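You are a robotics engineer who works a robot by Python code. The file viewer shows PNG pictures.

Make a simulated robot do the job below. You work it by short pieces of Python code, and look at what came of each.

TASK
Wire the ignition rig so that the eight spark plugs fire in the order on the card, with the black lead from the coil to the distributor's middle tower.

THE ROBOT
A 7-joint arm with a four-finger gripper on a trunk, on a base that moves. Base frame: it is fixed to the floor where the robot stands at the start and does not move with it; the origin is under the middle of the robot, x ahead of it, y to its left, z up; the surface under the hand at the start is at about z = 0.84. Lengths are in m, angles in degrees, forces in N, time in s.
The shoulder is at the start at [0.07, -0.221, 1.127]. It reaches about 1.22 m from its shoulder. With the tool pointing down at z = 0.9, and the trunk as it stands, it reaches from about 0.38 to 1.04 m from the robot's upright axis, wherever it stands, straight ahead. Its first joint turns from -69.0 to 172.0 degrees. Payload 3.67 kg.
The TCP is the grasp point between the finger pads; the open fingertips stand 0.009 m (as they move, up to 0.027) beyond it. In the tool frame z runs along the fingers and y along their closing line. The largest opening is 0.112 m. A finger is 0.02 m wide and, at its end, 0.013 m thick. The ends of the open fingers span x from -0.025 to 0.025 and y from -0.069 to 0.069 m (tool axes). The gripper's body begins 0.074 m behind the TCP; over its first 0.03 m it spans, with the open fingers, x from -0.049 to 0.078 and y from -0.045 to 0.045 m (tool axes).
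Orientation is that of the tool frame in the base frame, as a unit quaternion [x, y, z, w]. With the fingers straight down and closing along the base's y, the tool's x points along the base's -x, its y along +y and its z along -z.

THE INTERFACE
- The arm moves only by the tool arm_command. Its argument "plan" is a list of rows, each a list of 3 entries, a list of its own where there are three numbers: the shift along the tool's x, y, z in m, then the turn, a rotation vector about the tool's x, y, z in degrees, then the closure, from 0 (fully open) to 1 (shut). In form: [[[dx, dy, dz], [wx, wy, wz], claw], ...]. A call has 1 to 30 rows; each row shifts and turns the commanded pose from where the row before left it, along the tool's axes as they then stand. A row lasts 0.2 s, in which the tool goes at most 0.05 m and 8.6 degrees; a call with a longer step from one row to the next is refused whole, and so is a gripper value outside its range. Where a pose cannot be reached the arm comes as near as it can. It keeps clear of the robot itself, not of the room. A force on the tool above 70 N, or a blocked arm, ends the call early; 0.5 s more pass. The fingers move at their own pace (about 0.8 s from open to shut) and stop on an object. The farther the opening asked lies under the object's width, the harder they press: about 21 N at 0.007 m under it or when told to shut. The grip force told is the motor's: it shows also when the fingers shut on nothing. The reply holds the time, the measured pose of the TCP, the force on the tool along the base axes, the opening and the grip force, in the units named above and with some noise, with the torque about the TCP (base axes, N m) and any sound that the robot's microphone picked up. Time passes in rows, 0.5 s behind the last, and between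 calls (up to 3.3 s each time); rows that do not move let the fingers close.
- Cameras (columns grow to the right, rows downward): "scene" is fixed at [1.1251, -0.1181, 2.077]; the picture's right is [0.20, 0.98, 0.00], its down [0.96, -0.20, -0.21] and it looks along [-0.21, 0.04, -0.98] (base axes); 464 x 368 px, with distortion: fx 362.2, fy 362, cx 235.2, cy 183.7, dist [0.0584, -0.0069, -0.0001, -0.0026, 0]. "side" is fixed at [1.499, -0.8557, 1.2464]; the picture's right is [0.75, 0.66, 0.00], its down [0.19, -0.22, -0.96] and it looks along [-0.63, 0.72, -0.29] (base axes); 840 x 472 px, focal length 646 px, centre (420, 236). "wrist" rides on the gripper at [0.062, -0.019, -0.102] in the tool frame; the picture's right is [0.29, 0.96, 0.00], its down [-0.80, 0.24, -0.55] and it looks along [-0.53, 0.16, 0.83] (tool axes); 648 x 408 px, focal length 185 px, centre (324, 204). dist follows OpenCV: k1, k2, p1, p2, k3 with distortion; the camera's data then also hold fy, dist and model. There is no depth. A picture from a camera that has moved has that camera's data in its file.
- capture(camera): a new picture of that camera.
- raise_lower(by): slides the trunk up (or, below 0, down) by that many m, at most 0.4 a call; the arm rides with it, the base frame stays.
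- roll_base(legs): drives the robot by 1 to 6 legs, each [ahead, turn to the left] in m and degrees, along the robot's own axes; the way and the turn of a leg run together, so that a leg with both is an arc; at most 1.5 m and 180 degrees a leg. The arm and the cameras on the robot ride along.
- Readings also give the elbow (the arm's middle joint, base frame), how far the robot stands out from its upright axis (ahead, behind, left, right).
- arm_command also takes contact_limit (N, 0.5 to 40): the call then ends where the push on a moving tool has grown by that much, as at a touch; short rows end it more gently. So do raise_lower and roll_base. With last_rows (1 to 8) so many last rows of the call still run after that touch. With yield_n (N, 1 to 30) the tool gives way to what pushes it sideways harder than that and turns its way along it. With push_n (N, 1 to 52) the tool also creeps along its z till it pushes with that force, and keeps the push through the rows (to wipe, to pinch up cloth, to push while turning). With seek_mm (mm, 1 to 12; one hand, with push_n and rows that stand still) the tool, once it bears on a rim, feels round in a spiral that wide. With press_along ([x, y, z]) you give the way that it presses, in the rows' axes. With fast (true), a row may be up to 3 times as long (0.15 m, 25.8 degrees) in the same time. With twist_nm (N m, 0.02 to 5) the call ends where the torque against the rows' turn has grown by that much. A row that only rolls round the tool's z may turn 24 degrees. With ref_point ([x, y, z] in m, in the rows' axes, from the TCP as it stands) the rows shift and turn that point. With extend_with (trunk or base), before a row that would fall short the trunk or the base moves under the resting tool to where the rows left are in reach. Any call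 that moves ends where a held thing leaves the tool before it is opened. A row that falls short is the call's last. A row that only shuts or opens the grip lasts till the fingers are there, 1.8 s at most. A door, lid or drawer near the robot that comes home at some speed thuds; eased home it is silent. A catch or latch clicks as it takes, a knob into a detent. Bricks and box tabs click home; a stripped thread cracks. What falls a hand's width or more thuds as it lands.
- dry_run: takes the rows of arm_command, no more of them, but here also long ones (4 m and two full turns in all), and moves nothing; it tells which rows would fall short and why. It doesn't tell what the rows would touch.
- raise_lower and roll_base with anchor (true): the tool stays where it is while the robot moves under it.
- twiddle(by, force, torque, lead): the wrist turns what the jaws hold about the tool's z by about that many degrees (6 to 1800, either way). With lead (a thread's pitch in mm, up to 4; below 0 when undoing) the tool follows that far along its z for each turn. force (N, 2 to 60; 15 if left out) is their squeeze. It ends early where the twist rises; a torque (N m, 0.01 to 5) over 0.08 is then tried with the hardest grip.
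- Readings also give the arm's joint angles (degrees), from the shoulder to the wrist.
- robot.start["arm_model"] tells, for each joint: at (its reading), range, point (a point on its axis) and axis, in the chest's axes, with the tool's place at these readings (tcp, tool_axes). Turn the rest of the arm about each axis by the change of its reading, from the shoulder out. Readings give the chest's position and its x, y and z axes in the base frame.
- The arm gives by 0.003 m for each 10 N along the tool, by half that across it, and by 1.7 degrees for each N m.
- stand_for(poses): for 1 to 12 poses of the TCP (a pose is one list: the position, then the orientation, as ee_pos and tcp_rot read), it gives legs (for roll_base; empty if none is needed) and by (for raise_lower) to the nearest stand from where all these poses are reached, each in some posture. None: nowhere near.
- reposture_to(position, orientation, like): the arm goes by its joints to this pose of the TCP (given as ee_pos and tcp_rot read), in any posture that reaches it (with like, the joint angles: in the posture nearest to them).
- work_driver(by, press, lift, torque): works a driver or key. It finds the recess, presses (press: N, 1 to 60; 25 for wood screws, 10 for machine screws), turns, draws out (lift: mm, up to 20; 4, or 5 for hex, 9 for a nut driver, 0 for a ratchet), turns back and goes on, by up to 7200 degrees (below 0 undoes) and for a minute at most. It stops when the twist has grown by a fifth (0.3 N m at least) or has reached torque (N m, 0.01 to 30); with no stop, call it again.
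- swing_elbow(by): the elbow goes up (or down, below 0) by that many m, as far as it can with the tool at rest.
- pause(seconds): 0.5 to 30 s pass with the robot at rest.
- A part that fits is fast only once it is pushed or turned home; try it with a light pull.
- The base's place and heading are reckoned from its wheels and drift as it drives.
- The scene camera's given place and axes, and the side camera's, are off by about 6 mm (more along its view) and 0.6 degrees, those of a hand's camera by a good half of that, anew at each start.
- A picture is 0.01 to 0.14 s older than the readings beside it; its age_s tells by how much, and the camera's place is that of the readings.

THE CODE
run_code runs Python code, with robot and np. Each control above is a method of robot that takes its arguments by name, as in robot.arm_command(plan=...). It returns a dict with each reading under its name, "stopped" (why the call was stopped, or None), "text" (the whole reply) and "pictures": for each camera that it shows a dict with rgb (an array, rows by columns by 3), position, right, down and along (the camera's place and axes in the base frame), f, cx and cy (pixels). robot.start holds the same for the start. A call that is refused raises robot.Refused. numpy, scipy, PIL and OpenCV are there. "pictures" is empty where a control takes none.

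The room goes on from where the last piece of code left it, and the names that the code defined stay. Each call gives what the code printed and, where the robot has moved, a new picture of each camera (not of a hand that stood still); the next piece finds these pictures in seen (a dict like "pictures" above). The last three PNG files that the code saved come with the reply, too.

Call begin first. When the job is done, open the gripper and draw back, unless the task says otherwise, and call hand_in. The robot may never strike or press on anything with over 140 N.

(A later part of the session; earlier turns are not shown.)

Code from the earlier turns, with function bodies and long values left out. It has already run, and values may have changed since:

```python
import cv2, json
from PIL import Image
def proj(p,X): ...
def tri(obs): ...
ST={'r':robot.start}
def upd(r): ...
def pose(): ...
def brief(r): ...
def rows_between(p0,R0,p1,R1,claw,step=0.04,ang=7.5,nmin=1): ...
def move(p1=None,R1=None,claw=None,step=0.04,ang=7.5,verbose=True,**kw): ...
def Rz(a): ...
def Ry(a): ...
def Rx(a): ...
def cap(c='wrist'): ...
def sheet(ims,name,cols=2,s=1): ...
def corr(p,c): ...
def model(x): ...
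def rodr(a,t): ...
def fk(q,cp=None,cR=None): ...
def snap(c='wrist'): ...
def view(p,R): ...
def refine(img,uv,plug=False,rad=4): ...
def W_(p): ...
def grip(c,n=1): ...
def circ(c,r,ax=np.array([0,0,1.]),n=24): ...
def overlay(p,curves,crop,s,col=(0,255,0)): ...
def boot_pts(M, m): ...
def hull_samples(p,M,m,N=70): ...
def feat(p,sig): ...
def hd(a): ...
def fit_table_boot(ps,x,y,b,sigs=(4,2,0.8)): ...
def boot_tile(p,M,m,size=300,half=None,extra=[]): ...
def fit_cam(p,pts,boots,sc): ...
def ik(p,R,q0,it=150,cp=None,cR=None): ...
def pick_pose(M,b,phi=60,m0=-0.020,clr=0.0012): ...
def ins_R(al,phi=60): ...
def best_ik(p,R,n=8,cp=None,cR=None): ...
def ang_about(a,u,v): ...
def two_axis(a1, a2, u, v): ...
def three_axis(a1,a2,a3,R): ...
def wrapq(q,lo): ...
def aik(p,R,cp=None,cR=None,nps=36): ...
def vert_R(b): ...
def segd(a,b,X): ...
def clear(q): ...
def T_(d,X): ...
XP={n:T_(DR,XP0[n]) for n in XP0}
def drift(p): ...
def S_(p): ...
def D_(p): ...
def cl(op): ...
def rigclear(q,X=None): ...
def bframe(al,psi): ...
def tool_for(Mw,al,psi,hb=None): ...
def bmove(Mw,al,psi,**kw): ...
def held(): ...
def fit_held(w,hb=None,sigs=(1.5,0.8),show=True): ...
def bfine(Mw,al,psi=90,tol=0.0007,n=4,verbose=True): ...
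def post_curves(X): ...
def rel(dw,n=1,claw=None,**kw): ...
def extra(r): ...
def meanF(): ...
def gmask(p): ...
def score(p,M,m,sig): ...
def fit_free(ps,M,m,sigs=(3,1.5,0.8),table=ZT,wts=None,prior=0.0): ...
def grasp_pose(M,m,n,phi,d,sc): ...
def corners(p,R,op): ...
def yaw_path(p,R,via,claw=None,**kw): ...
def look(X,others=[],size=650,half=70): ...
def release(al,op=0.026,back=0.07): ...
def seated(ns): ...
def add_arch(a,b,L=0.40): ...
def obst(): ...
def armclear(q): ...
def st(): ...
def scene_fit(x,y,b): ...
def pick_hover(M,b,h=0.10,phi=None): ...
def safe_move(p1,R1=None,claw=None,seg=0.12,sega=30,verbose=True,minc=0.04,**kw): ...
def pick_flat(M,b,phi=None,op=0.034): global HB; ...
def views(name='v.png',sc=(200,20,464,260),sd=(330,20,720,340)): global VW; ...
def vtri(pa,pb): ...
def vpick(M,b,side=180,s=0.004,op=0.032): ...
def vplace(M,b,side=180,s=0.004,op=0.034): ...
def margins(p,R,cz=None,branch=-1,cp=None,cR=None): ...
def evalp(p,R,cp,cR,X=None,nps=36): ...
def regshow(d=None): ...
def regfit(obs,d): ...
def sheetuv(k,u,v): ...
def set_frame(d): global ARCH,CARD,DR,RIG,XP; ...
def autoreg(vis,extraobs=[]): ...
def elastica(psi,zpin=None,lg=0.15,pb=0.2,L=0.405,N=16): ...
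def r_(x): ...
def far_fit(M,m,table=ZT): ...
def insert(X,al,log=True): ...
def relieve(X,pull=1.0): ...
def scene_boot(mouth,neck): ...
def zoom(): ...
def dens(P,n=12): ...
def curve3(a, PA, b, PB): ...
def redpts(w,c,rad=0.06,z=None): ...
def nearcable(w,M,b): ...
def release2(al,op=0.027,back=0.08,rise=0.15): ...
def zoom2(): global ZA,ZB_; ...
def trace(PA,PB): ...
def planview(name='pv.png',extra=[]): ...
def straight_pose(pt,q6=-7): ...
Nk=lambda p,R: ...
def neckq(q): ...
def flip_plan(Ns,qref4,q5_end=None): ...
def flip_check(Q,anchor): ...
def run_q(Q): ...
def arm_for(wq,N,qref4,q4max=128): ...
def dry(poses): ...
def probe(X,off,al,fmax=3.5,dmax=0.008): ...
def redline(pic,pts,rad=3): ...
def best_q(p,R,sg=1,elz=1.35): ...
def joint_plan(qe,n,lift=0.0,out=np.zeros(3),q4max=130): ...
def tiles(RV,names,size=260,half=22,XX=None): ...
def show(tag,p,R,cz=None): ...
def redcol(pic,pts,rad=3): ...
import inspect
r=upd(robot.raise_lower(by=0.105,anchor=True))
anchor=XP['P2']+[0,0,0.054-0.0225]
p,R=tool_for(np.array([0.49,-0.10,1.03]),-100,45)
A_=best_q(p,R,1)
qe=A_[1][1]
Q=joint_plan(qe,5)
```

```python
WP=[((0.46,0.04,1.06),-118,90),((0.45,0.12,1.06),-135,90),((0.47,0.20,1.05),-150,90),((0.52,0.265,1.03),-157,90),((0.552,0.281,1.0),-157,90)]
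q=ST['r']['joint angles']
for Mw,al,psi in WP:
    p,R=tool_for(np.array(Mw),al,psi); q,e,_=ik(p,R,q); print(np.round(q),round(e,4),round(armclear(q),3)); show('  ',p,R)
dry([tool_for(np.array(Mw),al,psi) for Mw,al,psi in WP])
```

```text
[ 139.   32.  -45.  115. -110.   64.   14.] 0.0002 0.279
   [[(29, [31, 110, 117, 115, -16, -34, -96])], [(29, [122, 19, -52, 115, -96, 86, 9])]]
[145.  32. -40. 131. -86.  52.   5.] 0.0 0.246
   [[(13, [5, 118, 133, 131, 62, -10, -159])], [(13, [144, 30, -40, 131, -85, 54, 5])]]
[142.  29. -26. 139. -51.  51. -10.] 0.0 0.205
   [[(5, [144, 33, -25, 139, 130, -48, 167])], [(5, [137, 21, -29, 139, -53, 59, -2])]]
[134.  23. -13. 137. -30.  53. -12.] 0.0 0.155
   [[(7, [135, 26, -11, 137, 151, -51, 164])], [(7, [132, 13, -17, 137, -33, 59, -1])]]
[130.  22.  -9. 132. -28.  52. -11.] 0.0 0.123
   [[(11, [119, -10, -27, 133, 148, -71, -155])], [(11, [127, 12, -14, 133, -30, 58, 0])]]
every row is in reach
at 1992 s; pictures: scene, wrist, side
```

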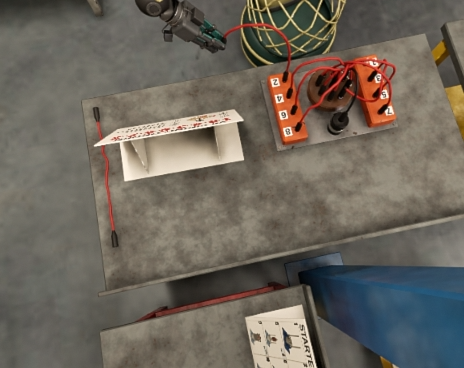

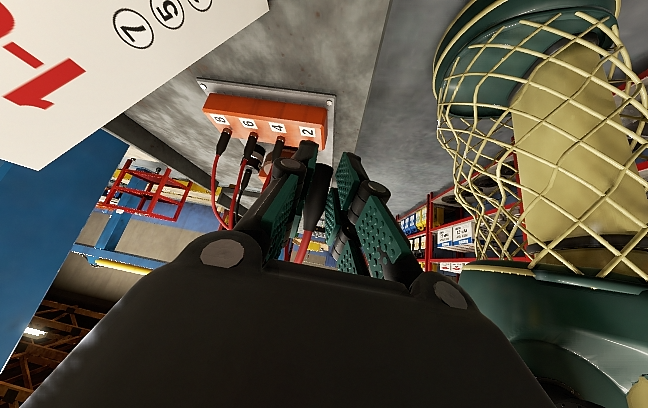

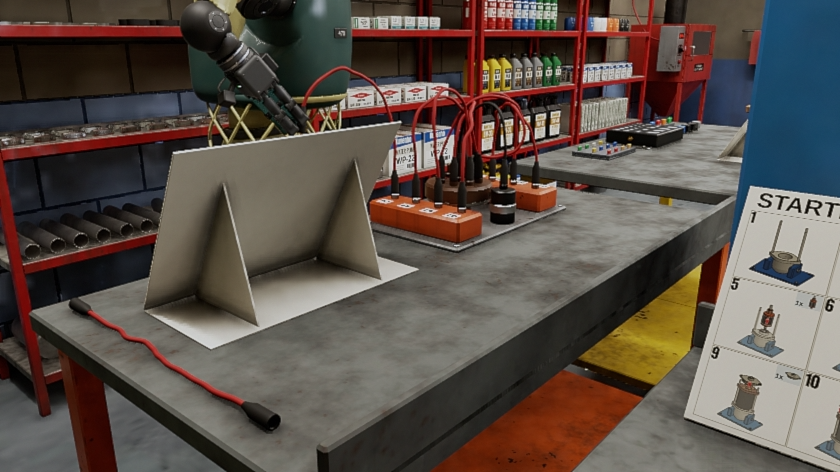

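```python
for Mw,al,psi in WP[:2]: bmove(np.array(Mw),al,psi)
def both():
    s=S_(snap('scene')) if False else None
zoom2() if False else None
```

```text
t=1992.7 pos=[0.4454, 0.0126, 1.0913] F=[0.4, -0.3, 0.7] op=0.0185 err [-1.1 -1.4  2. ] q [ 139   32  -45  115 -110   65   14] card 0.26 rig 0.28 
t=1993.8 pos=[0.4293, 0.1018, 1.0888] F=[-1.2, -0.3, -0.8] op=0.0185 err [-0.2  2.7 -0.5] q [144  31 -39 131 -86  53   5] card 0.29 rig 0.24 
at 1994 s; pictures: scene, wrist, side
```

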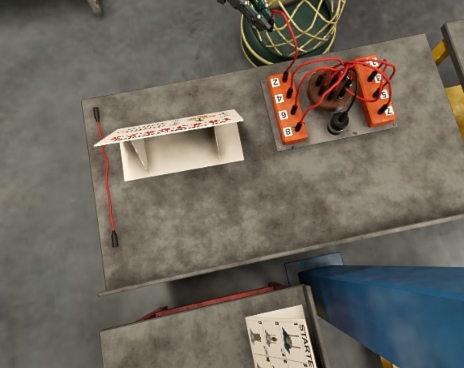

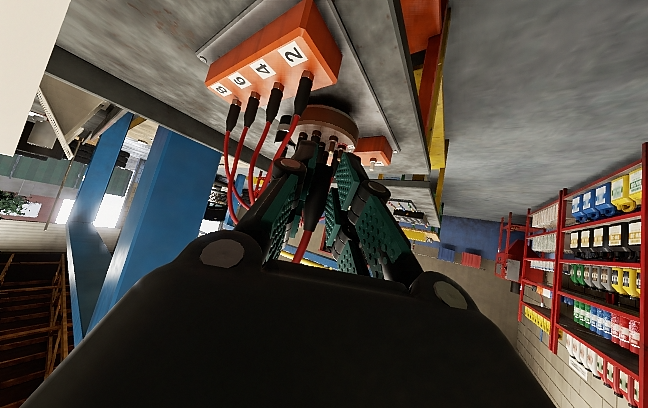

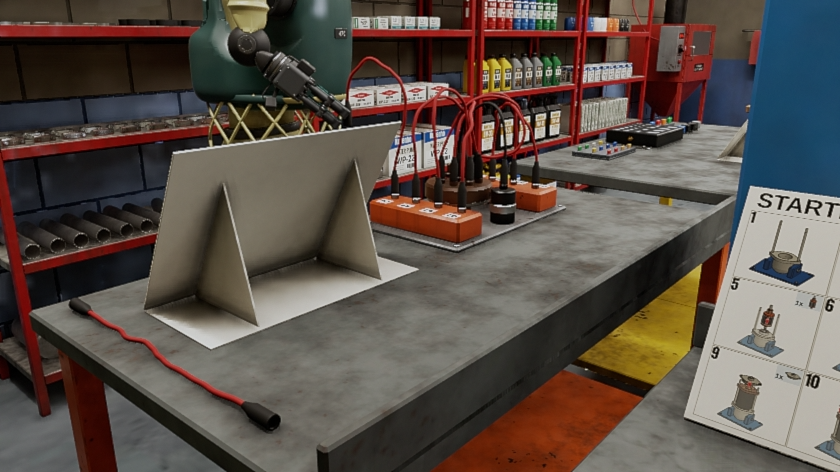

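```python
for Mw,al,psi in WP[2:4]: bmove(np.array(Mw),al,psi)
zoom2()
```

```text
t=1995.5 pos=[0.445, 0.1827, 1.0787] F=[-0.1, 0.2, 0.9] op=0.0185 err [ 0.2 -2.4 -0.6] q [140  27 -27 139 -52  53  -7] card 0.32 rig 0.21 
t=1997.0 pos=[0.4925, 0.2564, 1.0578] F=[-0.5, 1.3, -0.1] op=0.0185 err [-0.6  3.1 -1.5] q [134  20 -14 138 -30  55  -8] card 0.32 rig 0.16
at 1998 s; pictures: scene, wrist, side, za.png, zb.png
```

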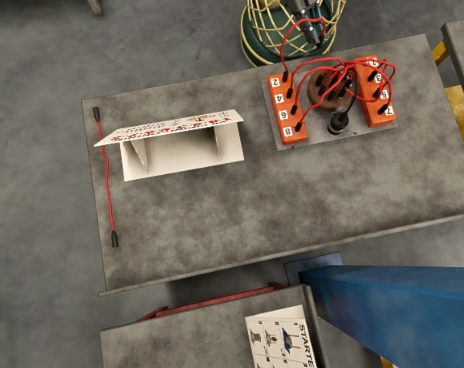

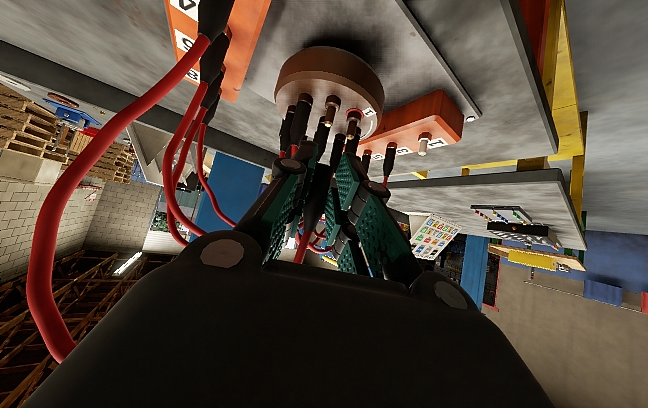

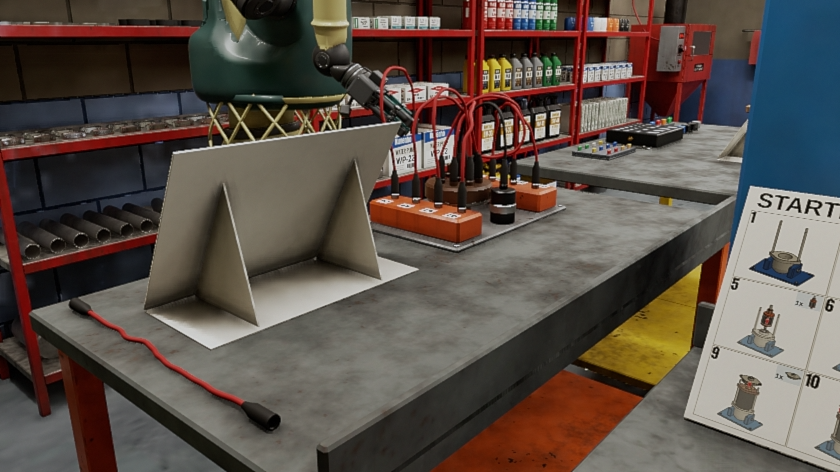

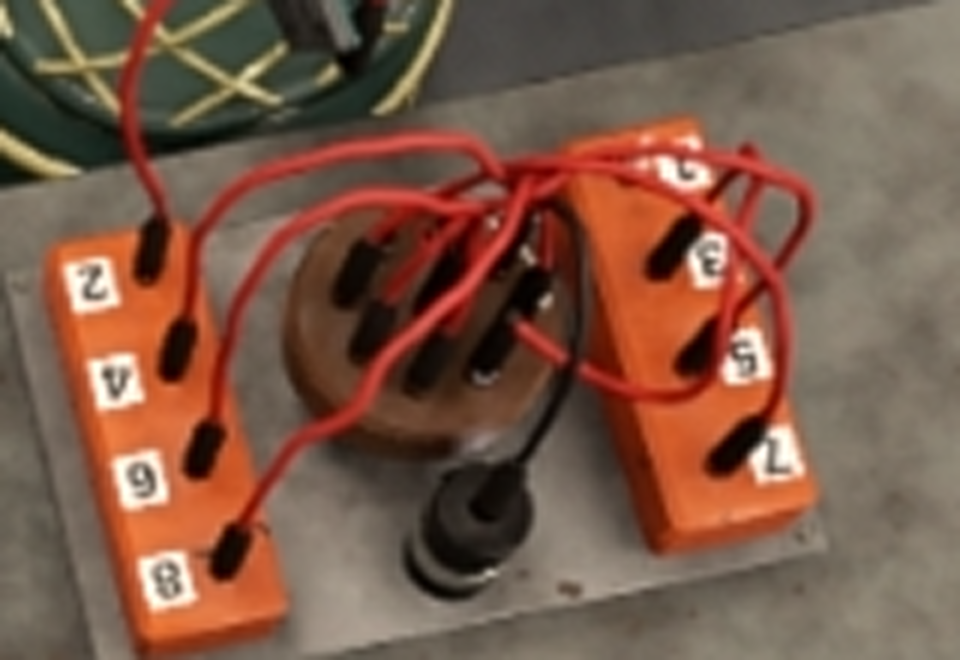

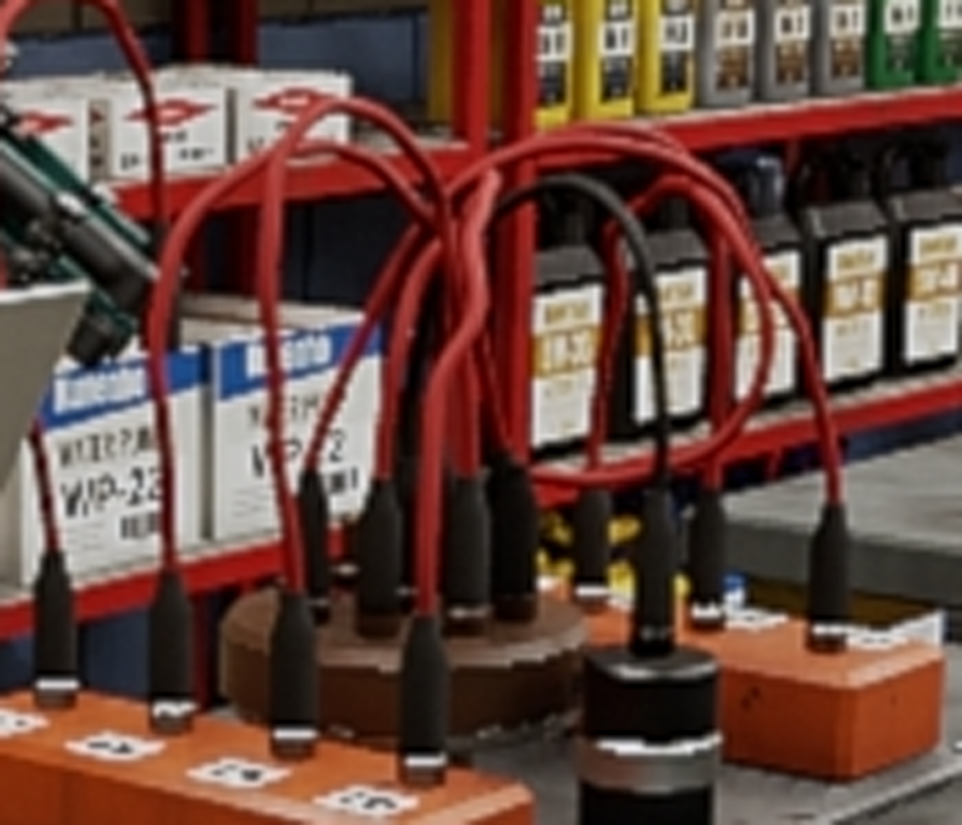

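```python
X=XP['T7']; al=-157
bmove(X+hd(al)*0.025+[0,0,0.03],al,90,contact_limit=5)
bmove(X+hd(al)*0.022+[0,0,0.012],al,90,contact_limit=5)
w=look(X,['T0']); fit_held(w)
```

```text
t=2001.2 pos=[0.5276, 0.2703, 1.0182] F=[0.0, 0.0, -0.8] op=0.0185 err [ 1.4  0.5 -1.5] q [128  19 -10 132 -28  54  -8] card 0.3 rig 0.12 
t=2002.3 pos=[0.5301, 0.2702, 1.0031] F=[-0.8, 0.2, 0.2] op=0.0185 err [ 1.2 -0.8  1.4] q [126  19  -9 130 -28  55  -8] card 0.29 rig 0.12 
held fit [-0.2989 -0.8112 -0.676   2.5623  2.9342] [0.0045 0.0008 0.0397] [0.8004 0.0511 0.5973] 0.22
at 2003 s; pictures: scene, wrist, side, a.png
```

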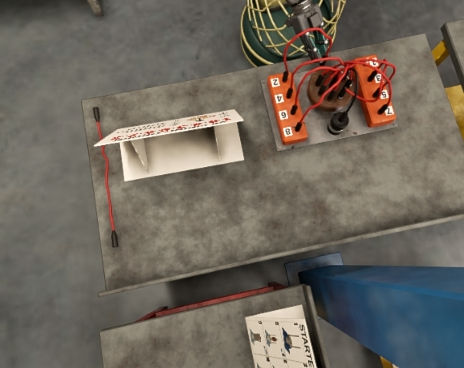

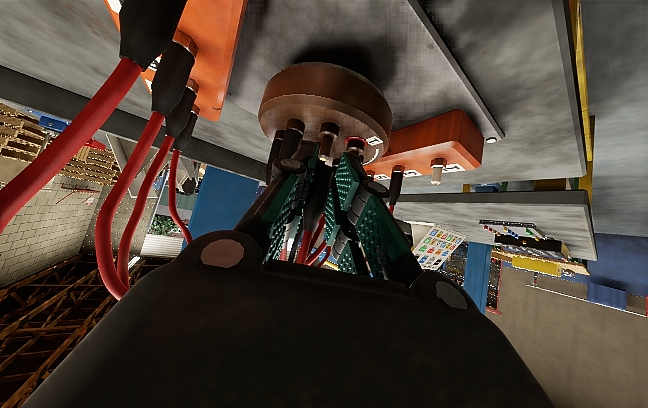

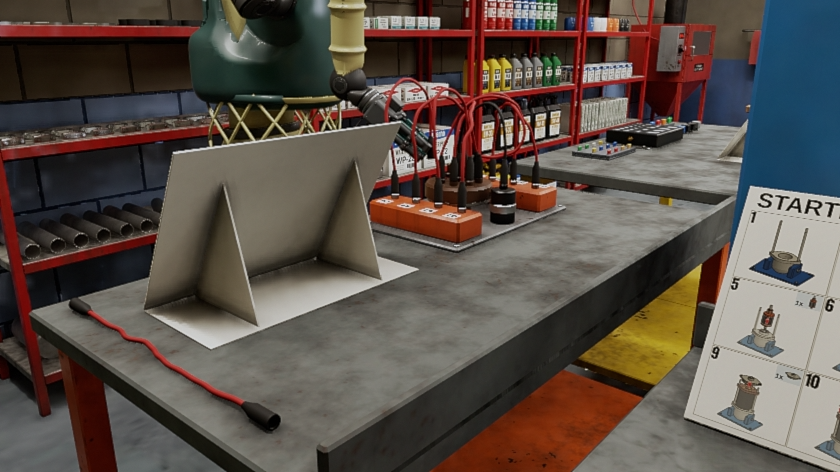

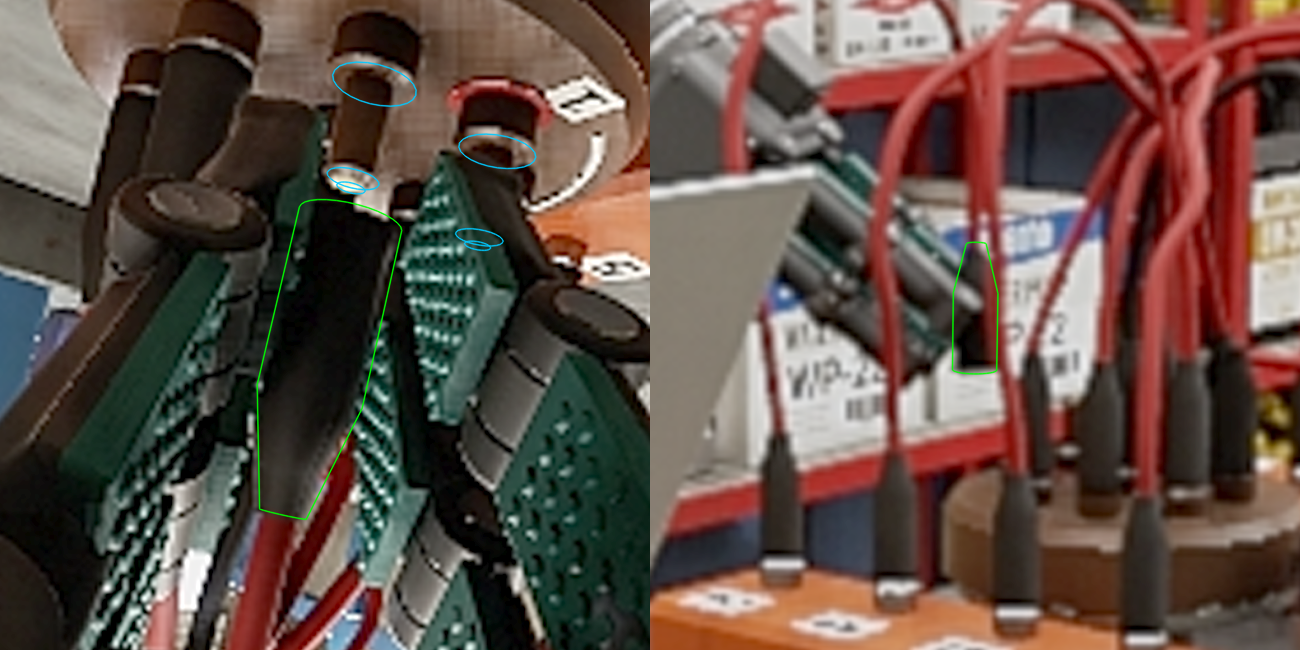

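```python
bmove(X+[0,0,0.011],al,90,contact_limit=5)
bfine(X+[0,0,0.007],al)
w=look(X,['T0']); fit_held(w); print(meanF())
```

```text
t=2004.6 pos=[0.5494, 0.2783, 0.996] F=[-0.4, 0.2, -0.2] op=0.0185 err [ 0.2 -1.3 -4.7] q [125  19  -8 128 -28  54  -8] card 0.28 rig 0.11 
fine 3 [-0.8  0.1  2.1] [ 0.0049  0.0005 -1.    ]
held fit [-1.8335  0.2522 -0.4668  1.9949  0.3527] [0.0029 0.0007 0.0401] [0.7954 0.0062 0.606 ] 0.23
[0.37 0.16 0.12]
at 2010 s; pictures: scene, wrist, side, a.png
```

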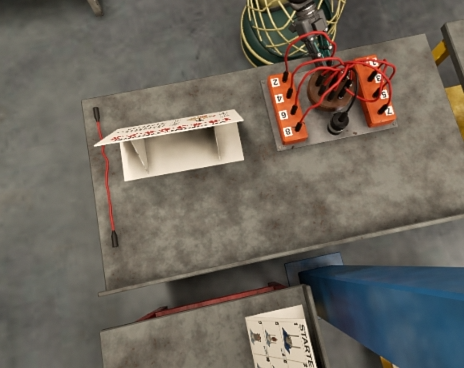

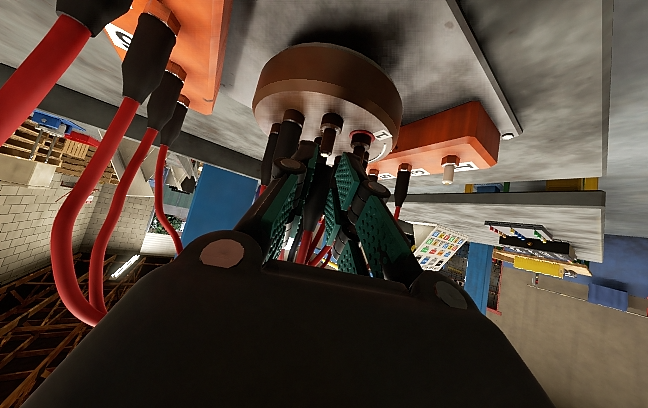

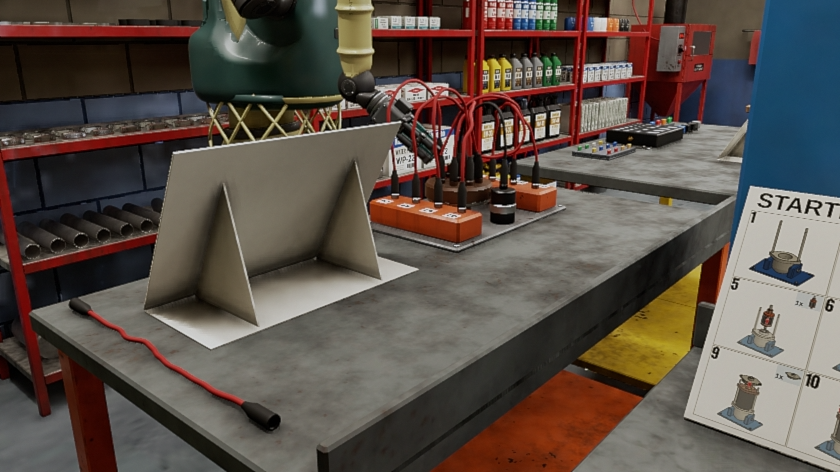

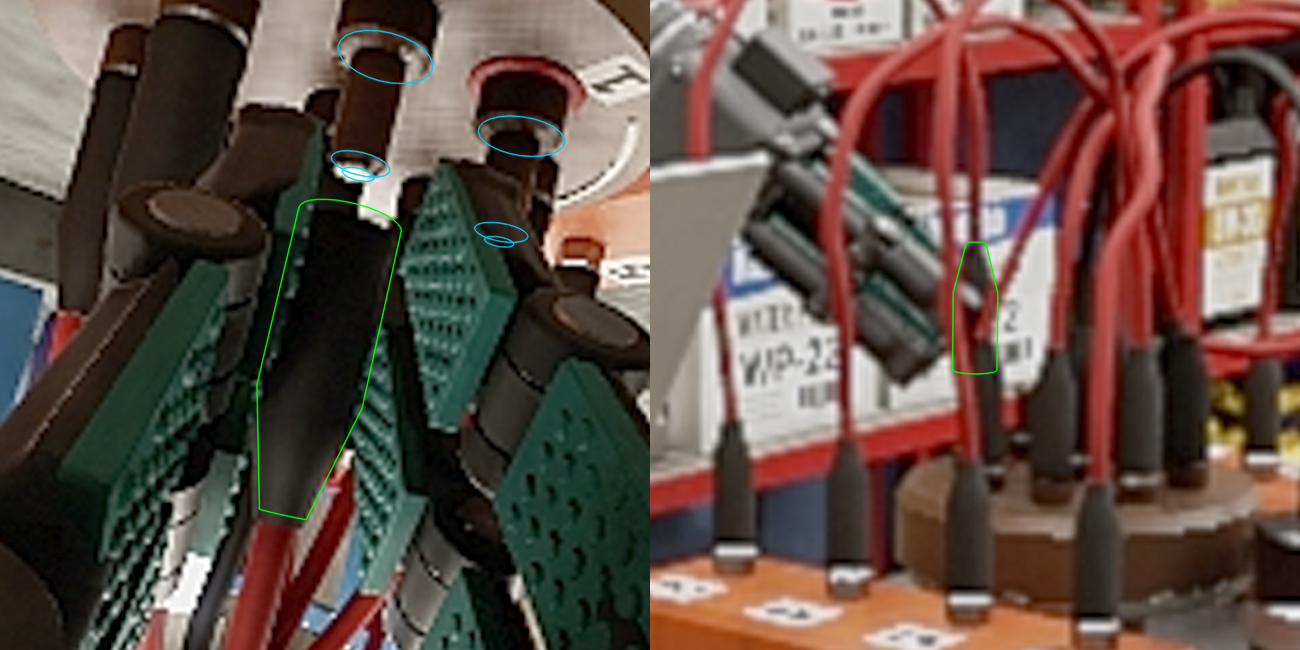

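```python
ok=insert(X,al)
if ok: relieve(X)
w=look(X,['T0'])
```

```text
[0.3 2.2 6.9] [-0.1 -0.5 -0.2] 0.0185
[-0.   0.6  3.2] [-0.2 -0.5 -0.2] 0.0185
[-0.4 -0.4 -1. ] [-0.1 -0.3 -0.5] 0.0185
[ 0.5 -0.4 -2.6] [-0.2 -0.4 -0. ] 0.0185
[-0.6 -0.  -5.4] [-0.1 -0.1 -0.2] 0.0185
[ 0.3 -0.5 -8.5] [-0.6  0.3  0.4] 0.0185
[ 0.8 -0.3 -9.6] [0.8 0.8 2.1] 0.0185
[ -0.1   0.2 -14.7] [0.2 3.  2.1] 0.0185
[  0.6  -0.1 -17.3] [1.1 1.  3.6] 0.0185
[  0.3   1.1 -18.2] [-1.   0.7  7.2] 0.0185
[ -1.1  -0.4 -19.1] [-0.8  0.6  9.6] 0.0185
[ -0.6   0.7 -20.2] [ 1.8 -0.  12.3] 0.0185
[  0.1   1.3 -22.7] [0.4 0.9 9. ] 0.0185 heard: snap
[ -1.8   0.3 -24.5] [ 2.2  0.4 12. ] 0.0185
[ -1.7   0.3 -24.4] [ 0.2 -1.9 15.9] 0.0185
snapped True ['heard: snap']
pull [-1.9 -1.9 -2.7] depth 24.4 []
at 2032 s; pictures: scene, wrist, side, a.png
```

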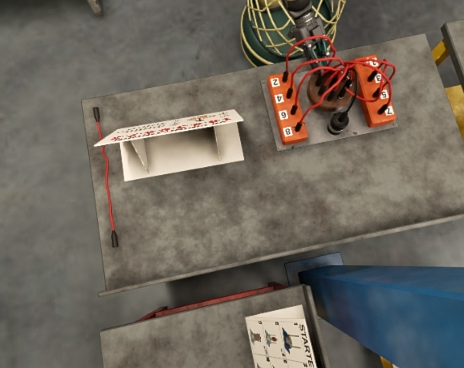

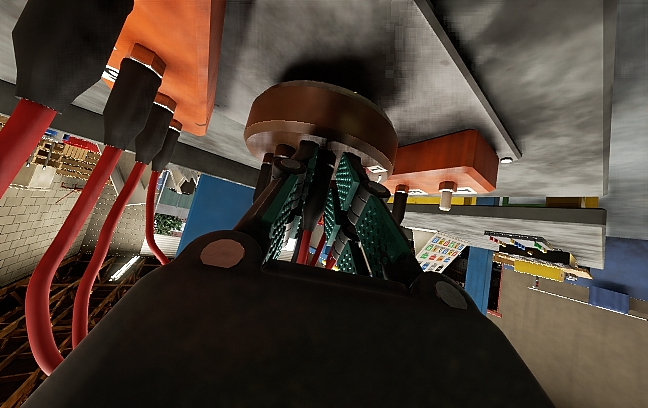

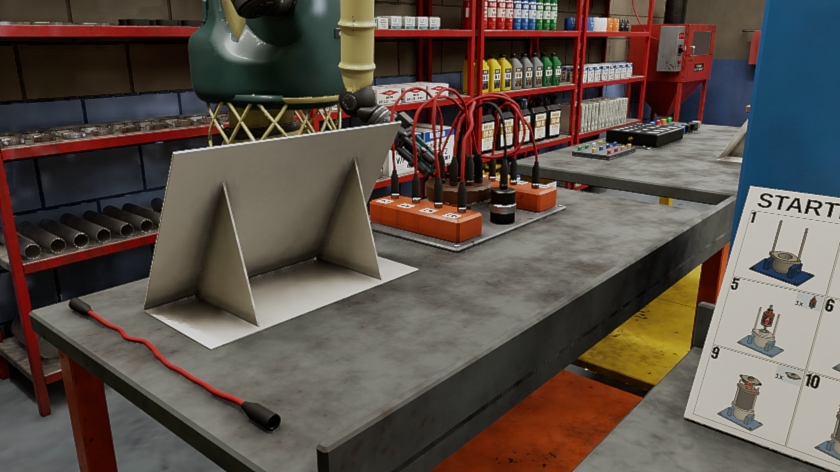

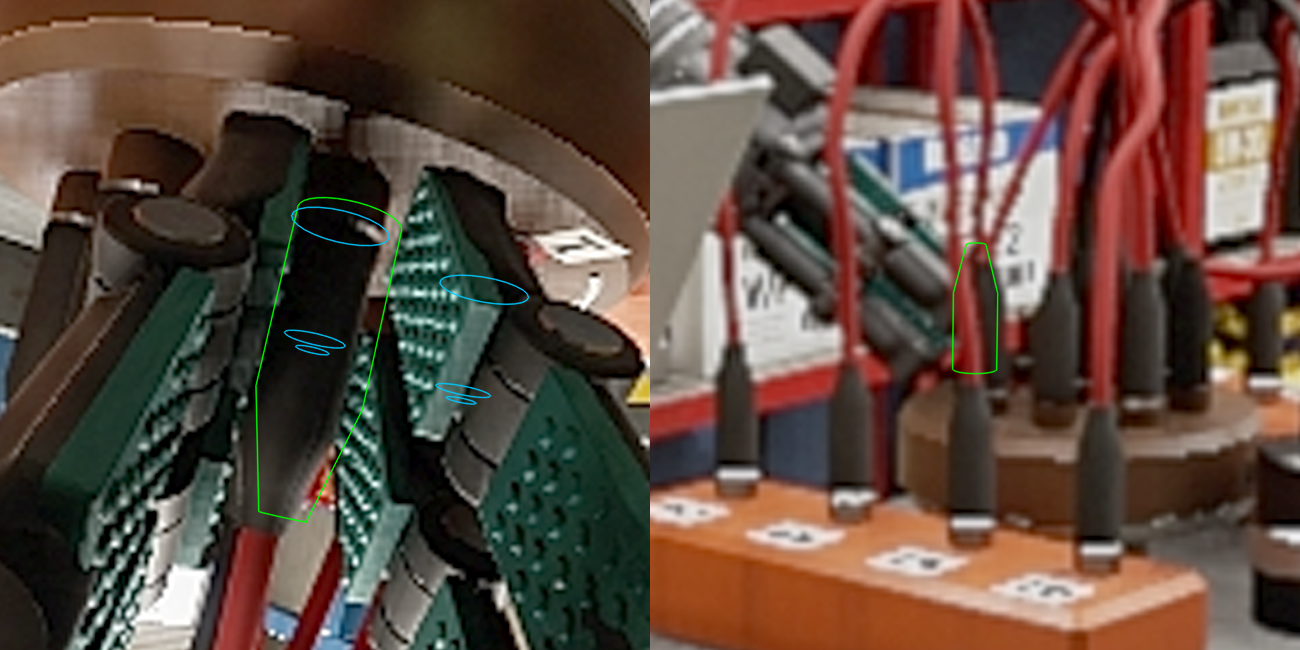

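```python
grip(cl(0.025),2)
r=rel(hd(al)*0.016+[0,0,0.012],contact_limit=3.5); print(meanF())
a=S_(snap('scene')); b_=D_(snap('side'))
ia=cv2.resize(np.ascontiguousarray(a['rgb'][0:110,260:380]),None,fx=7,fy=7,interpolation=cv2.INTER_CUBIC)
ib=cv2.resize(np.ascontiguousarray(b_['rgb'][60:200,335:475]),None,fx=5.5,fy=5.5,interpolation=cv2.INTER_CUBIC)
Image.fromarray(ia).save('za.png'); Image.fromarray(ib).save('zb.png')
```

```text
t=2033.1 pos=[0.55, 0.2807, 0.9644] F=[0.5, 1.3, 0.1] T=[-0.02, -0.04, 0.03] op=0.0248 gf=0.0 stop=None
[-0.09 -0.11 -0.28]
at 2036 s; pictures: scene, wrist, side, za.png, zb.png
```

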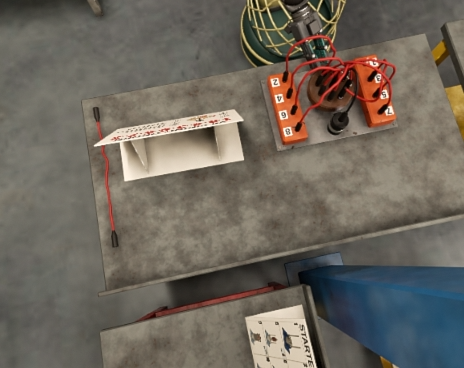

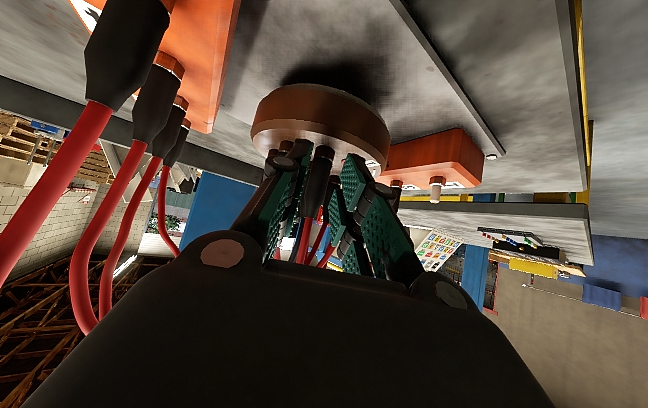

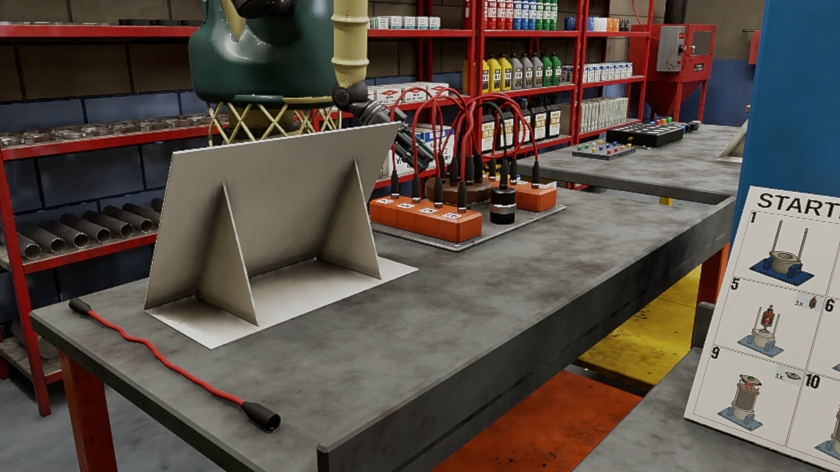

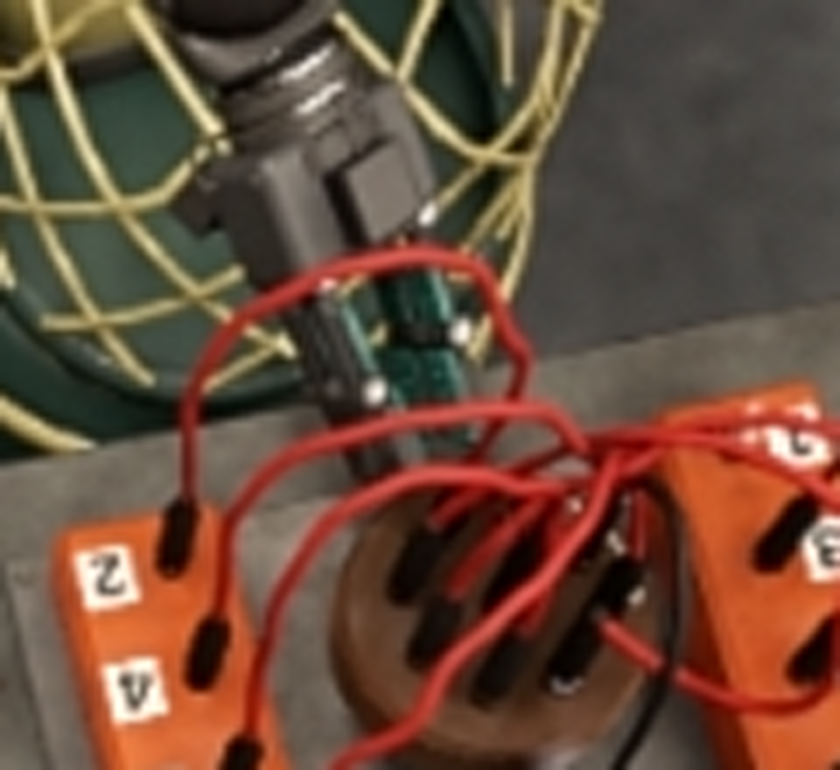

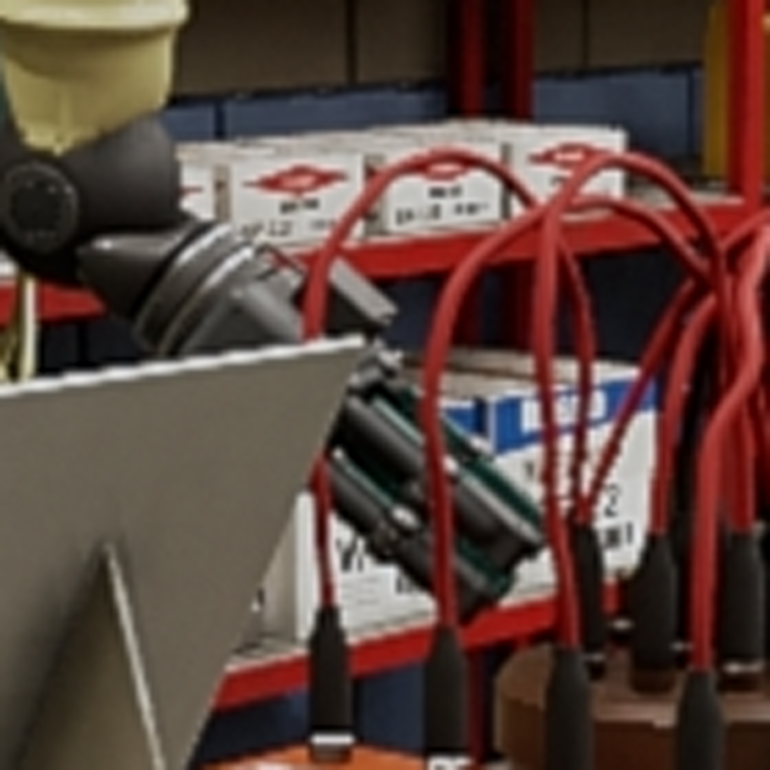

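```python
r=rel(hd(al)*0.045+[0,0,0.028],contact_limit=3.5); print(brief(r))
seated(['T7'])
r=rel(hd(al)*0.04+[0,0,0.02],contact_limit=3.5); print(brief(r),np.round(r['joint angles']))
zoom2()
```

```text
Traceback (most recent call last):
  File "code206", line 1, in <module>
    r=rel(hd(al)*0.045+[0,0,0.028],contact_limit=3.5); print(brief(r))
  File "code35", line 5, in rel
    return upd(robot.arm_command(plan=[[list(map(float,d)),[0,0,0],CL['c']]]*n,**kw))
               ~~~~~~~~~~~~~~~~~^^^^^^^^^^^^^^^^^^^^^^^^^^^^^^^^^^^^^^^^^^^^^^^^^^^^
Refused: row 1 steps farther than a row can; nothing moved
at 2036 s; pictures: scene, wrist, side
```

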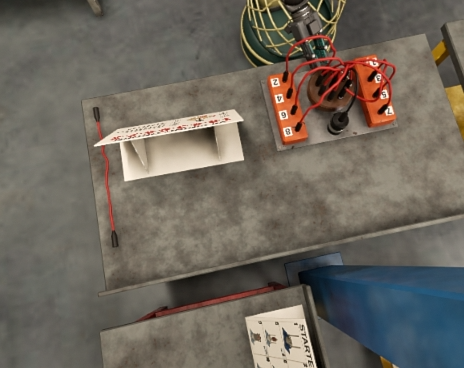

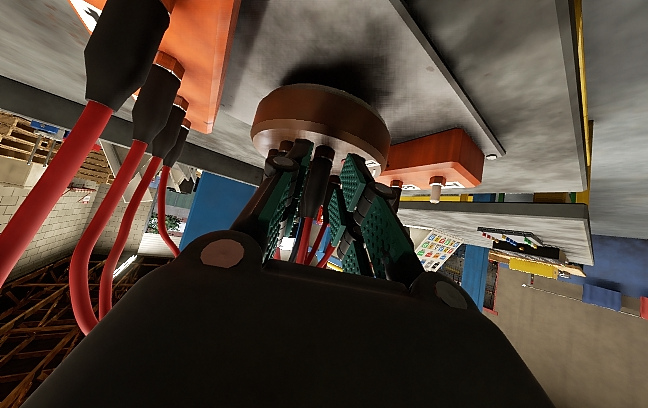

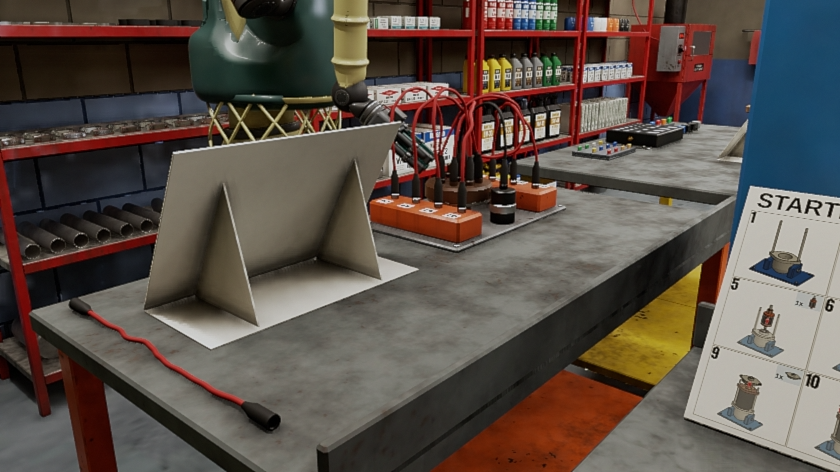

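```python
r=rel(hd(al)*0.045+[0,0,0.028],3,contact_limit=3.5); print(brief(r))
seated(['T7'])
r=rel(hd(al)*0.035+[0,0,0.02],3,contact_limit=3.5); print(brief(r),np.round(r['joint angles']))
zoom2()
```

```text
t=2038.4 pos=[0.4928, 0.2517, 1.0047] F=[0.5, 0.1, -0.2] T=[0.0, 0.01, 0.0] op=0.0248 gf=0.1 stop=None
t=2041.4 pos=[0.4605, 0.2419, 1.026] F=[0.9, -0.3, -0.4] T=[-0.02, 0.02, -0.01] op=0.0248 gf=0.1 stop=None [129.  22. -15. 139. -33.  61. -11.]
at 2042 s; pictures: scene, wrist, side, s.png, za.png, zb.png
```

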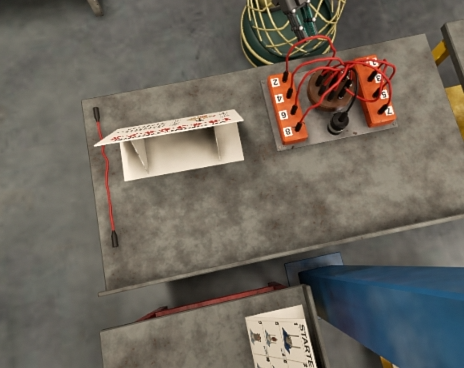

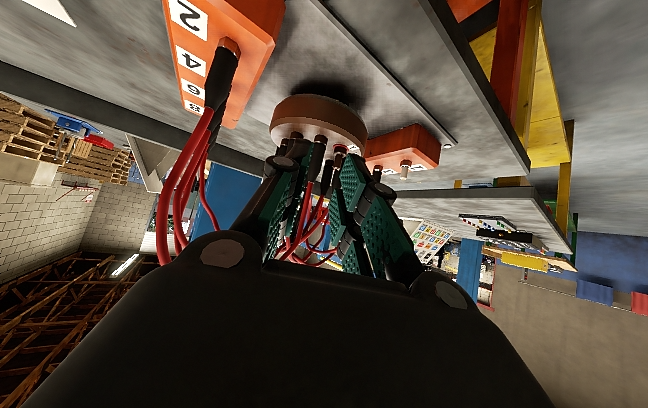

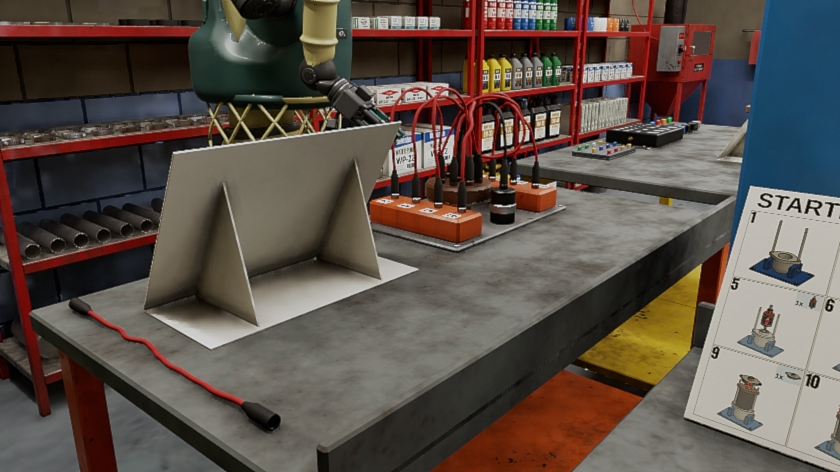

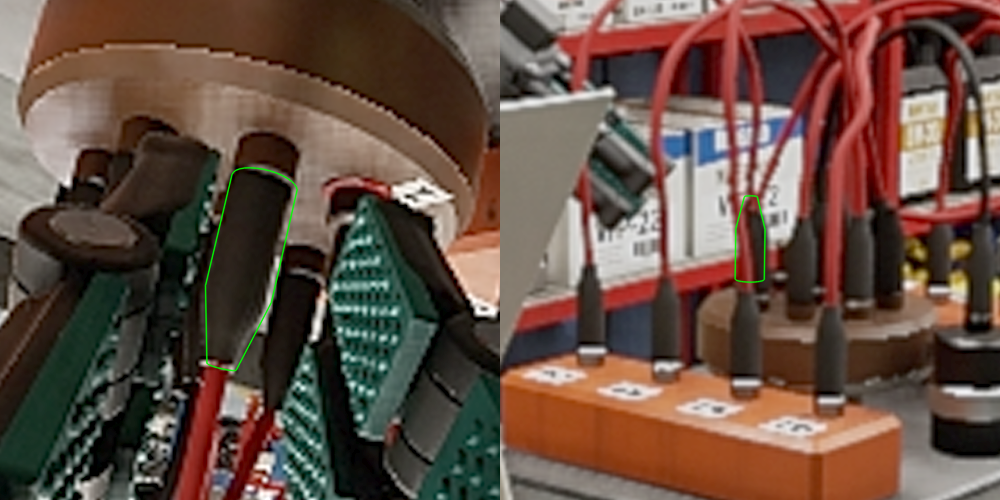

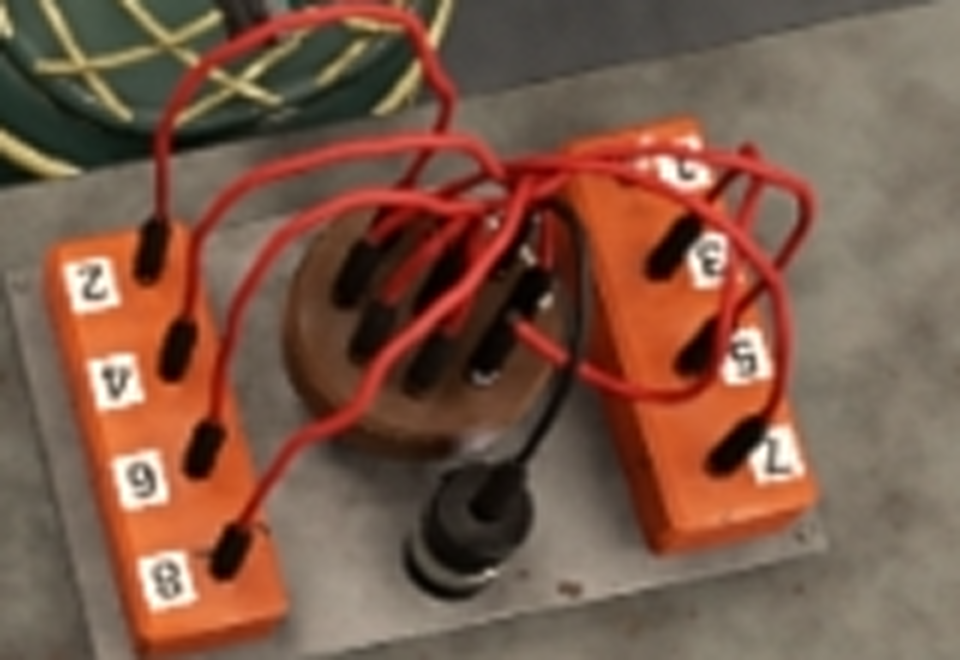

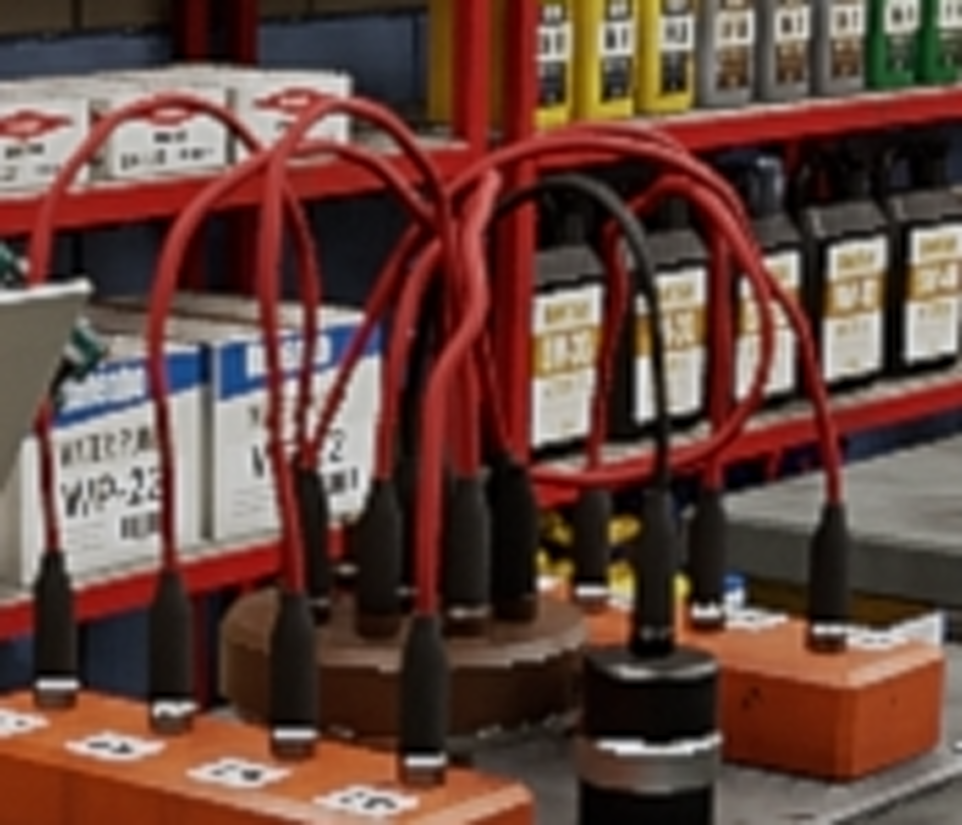

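```python
s=S_(snap('scene')); h=D_(snap('side'))
ia=cv2.resize(np.ascontiguousarray(s['rgb'][90:260,70:200]),None,fx=5,fy=5,interpolation=cv2.INTER_CUBIC)
ib=cv2.resize(np.ascontiguousarray(h['rgb'][270:450,40:320]),None,fx=4,fy=4,interpolation=cv2.INTER_CUBIC)
Image.fromarray(ia).save('za.png'); Image.fromarray(ib).save('zb.png')
```

```text
at 2043 s; pictures: scene, wrist, side, za.png, zb.png
```

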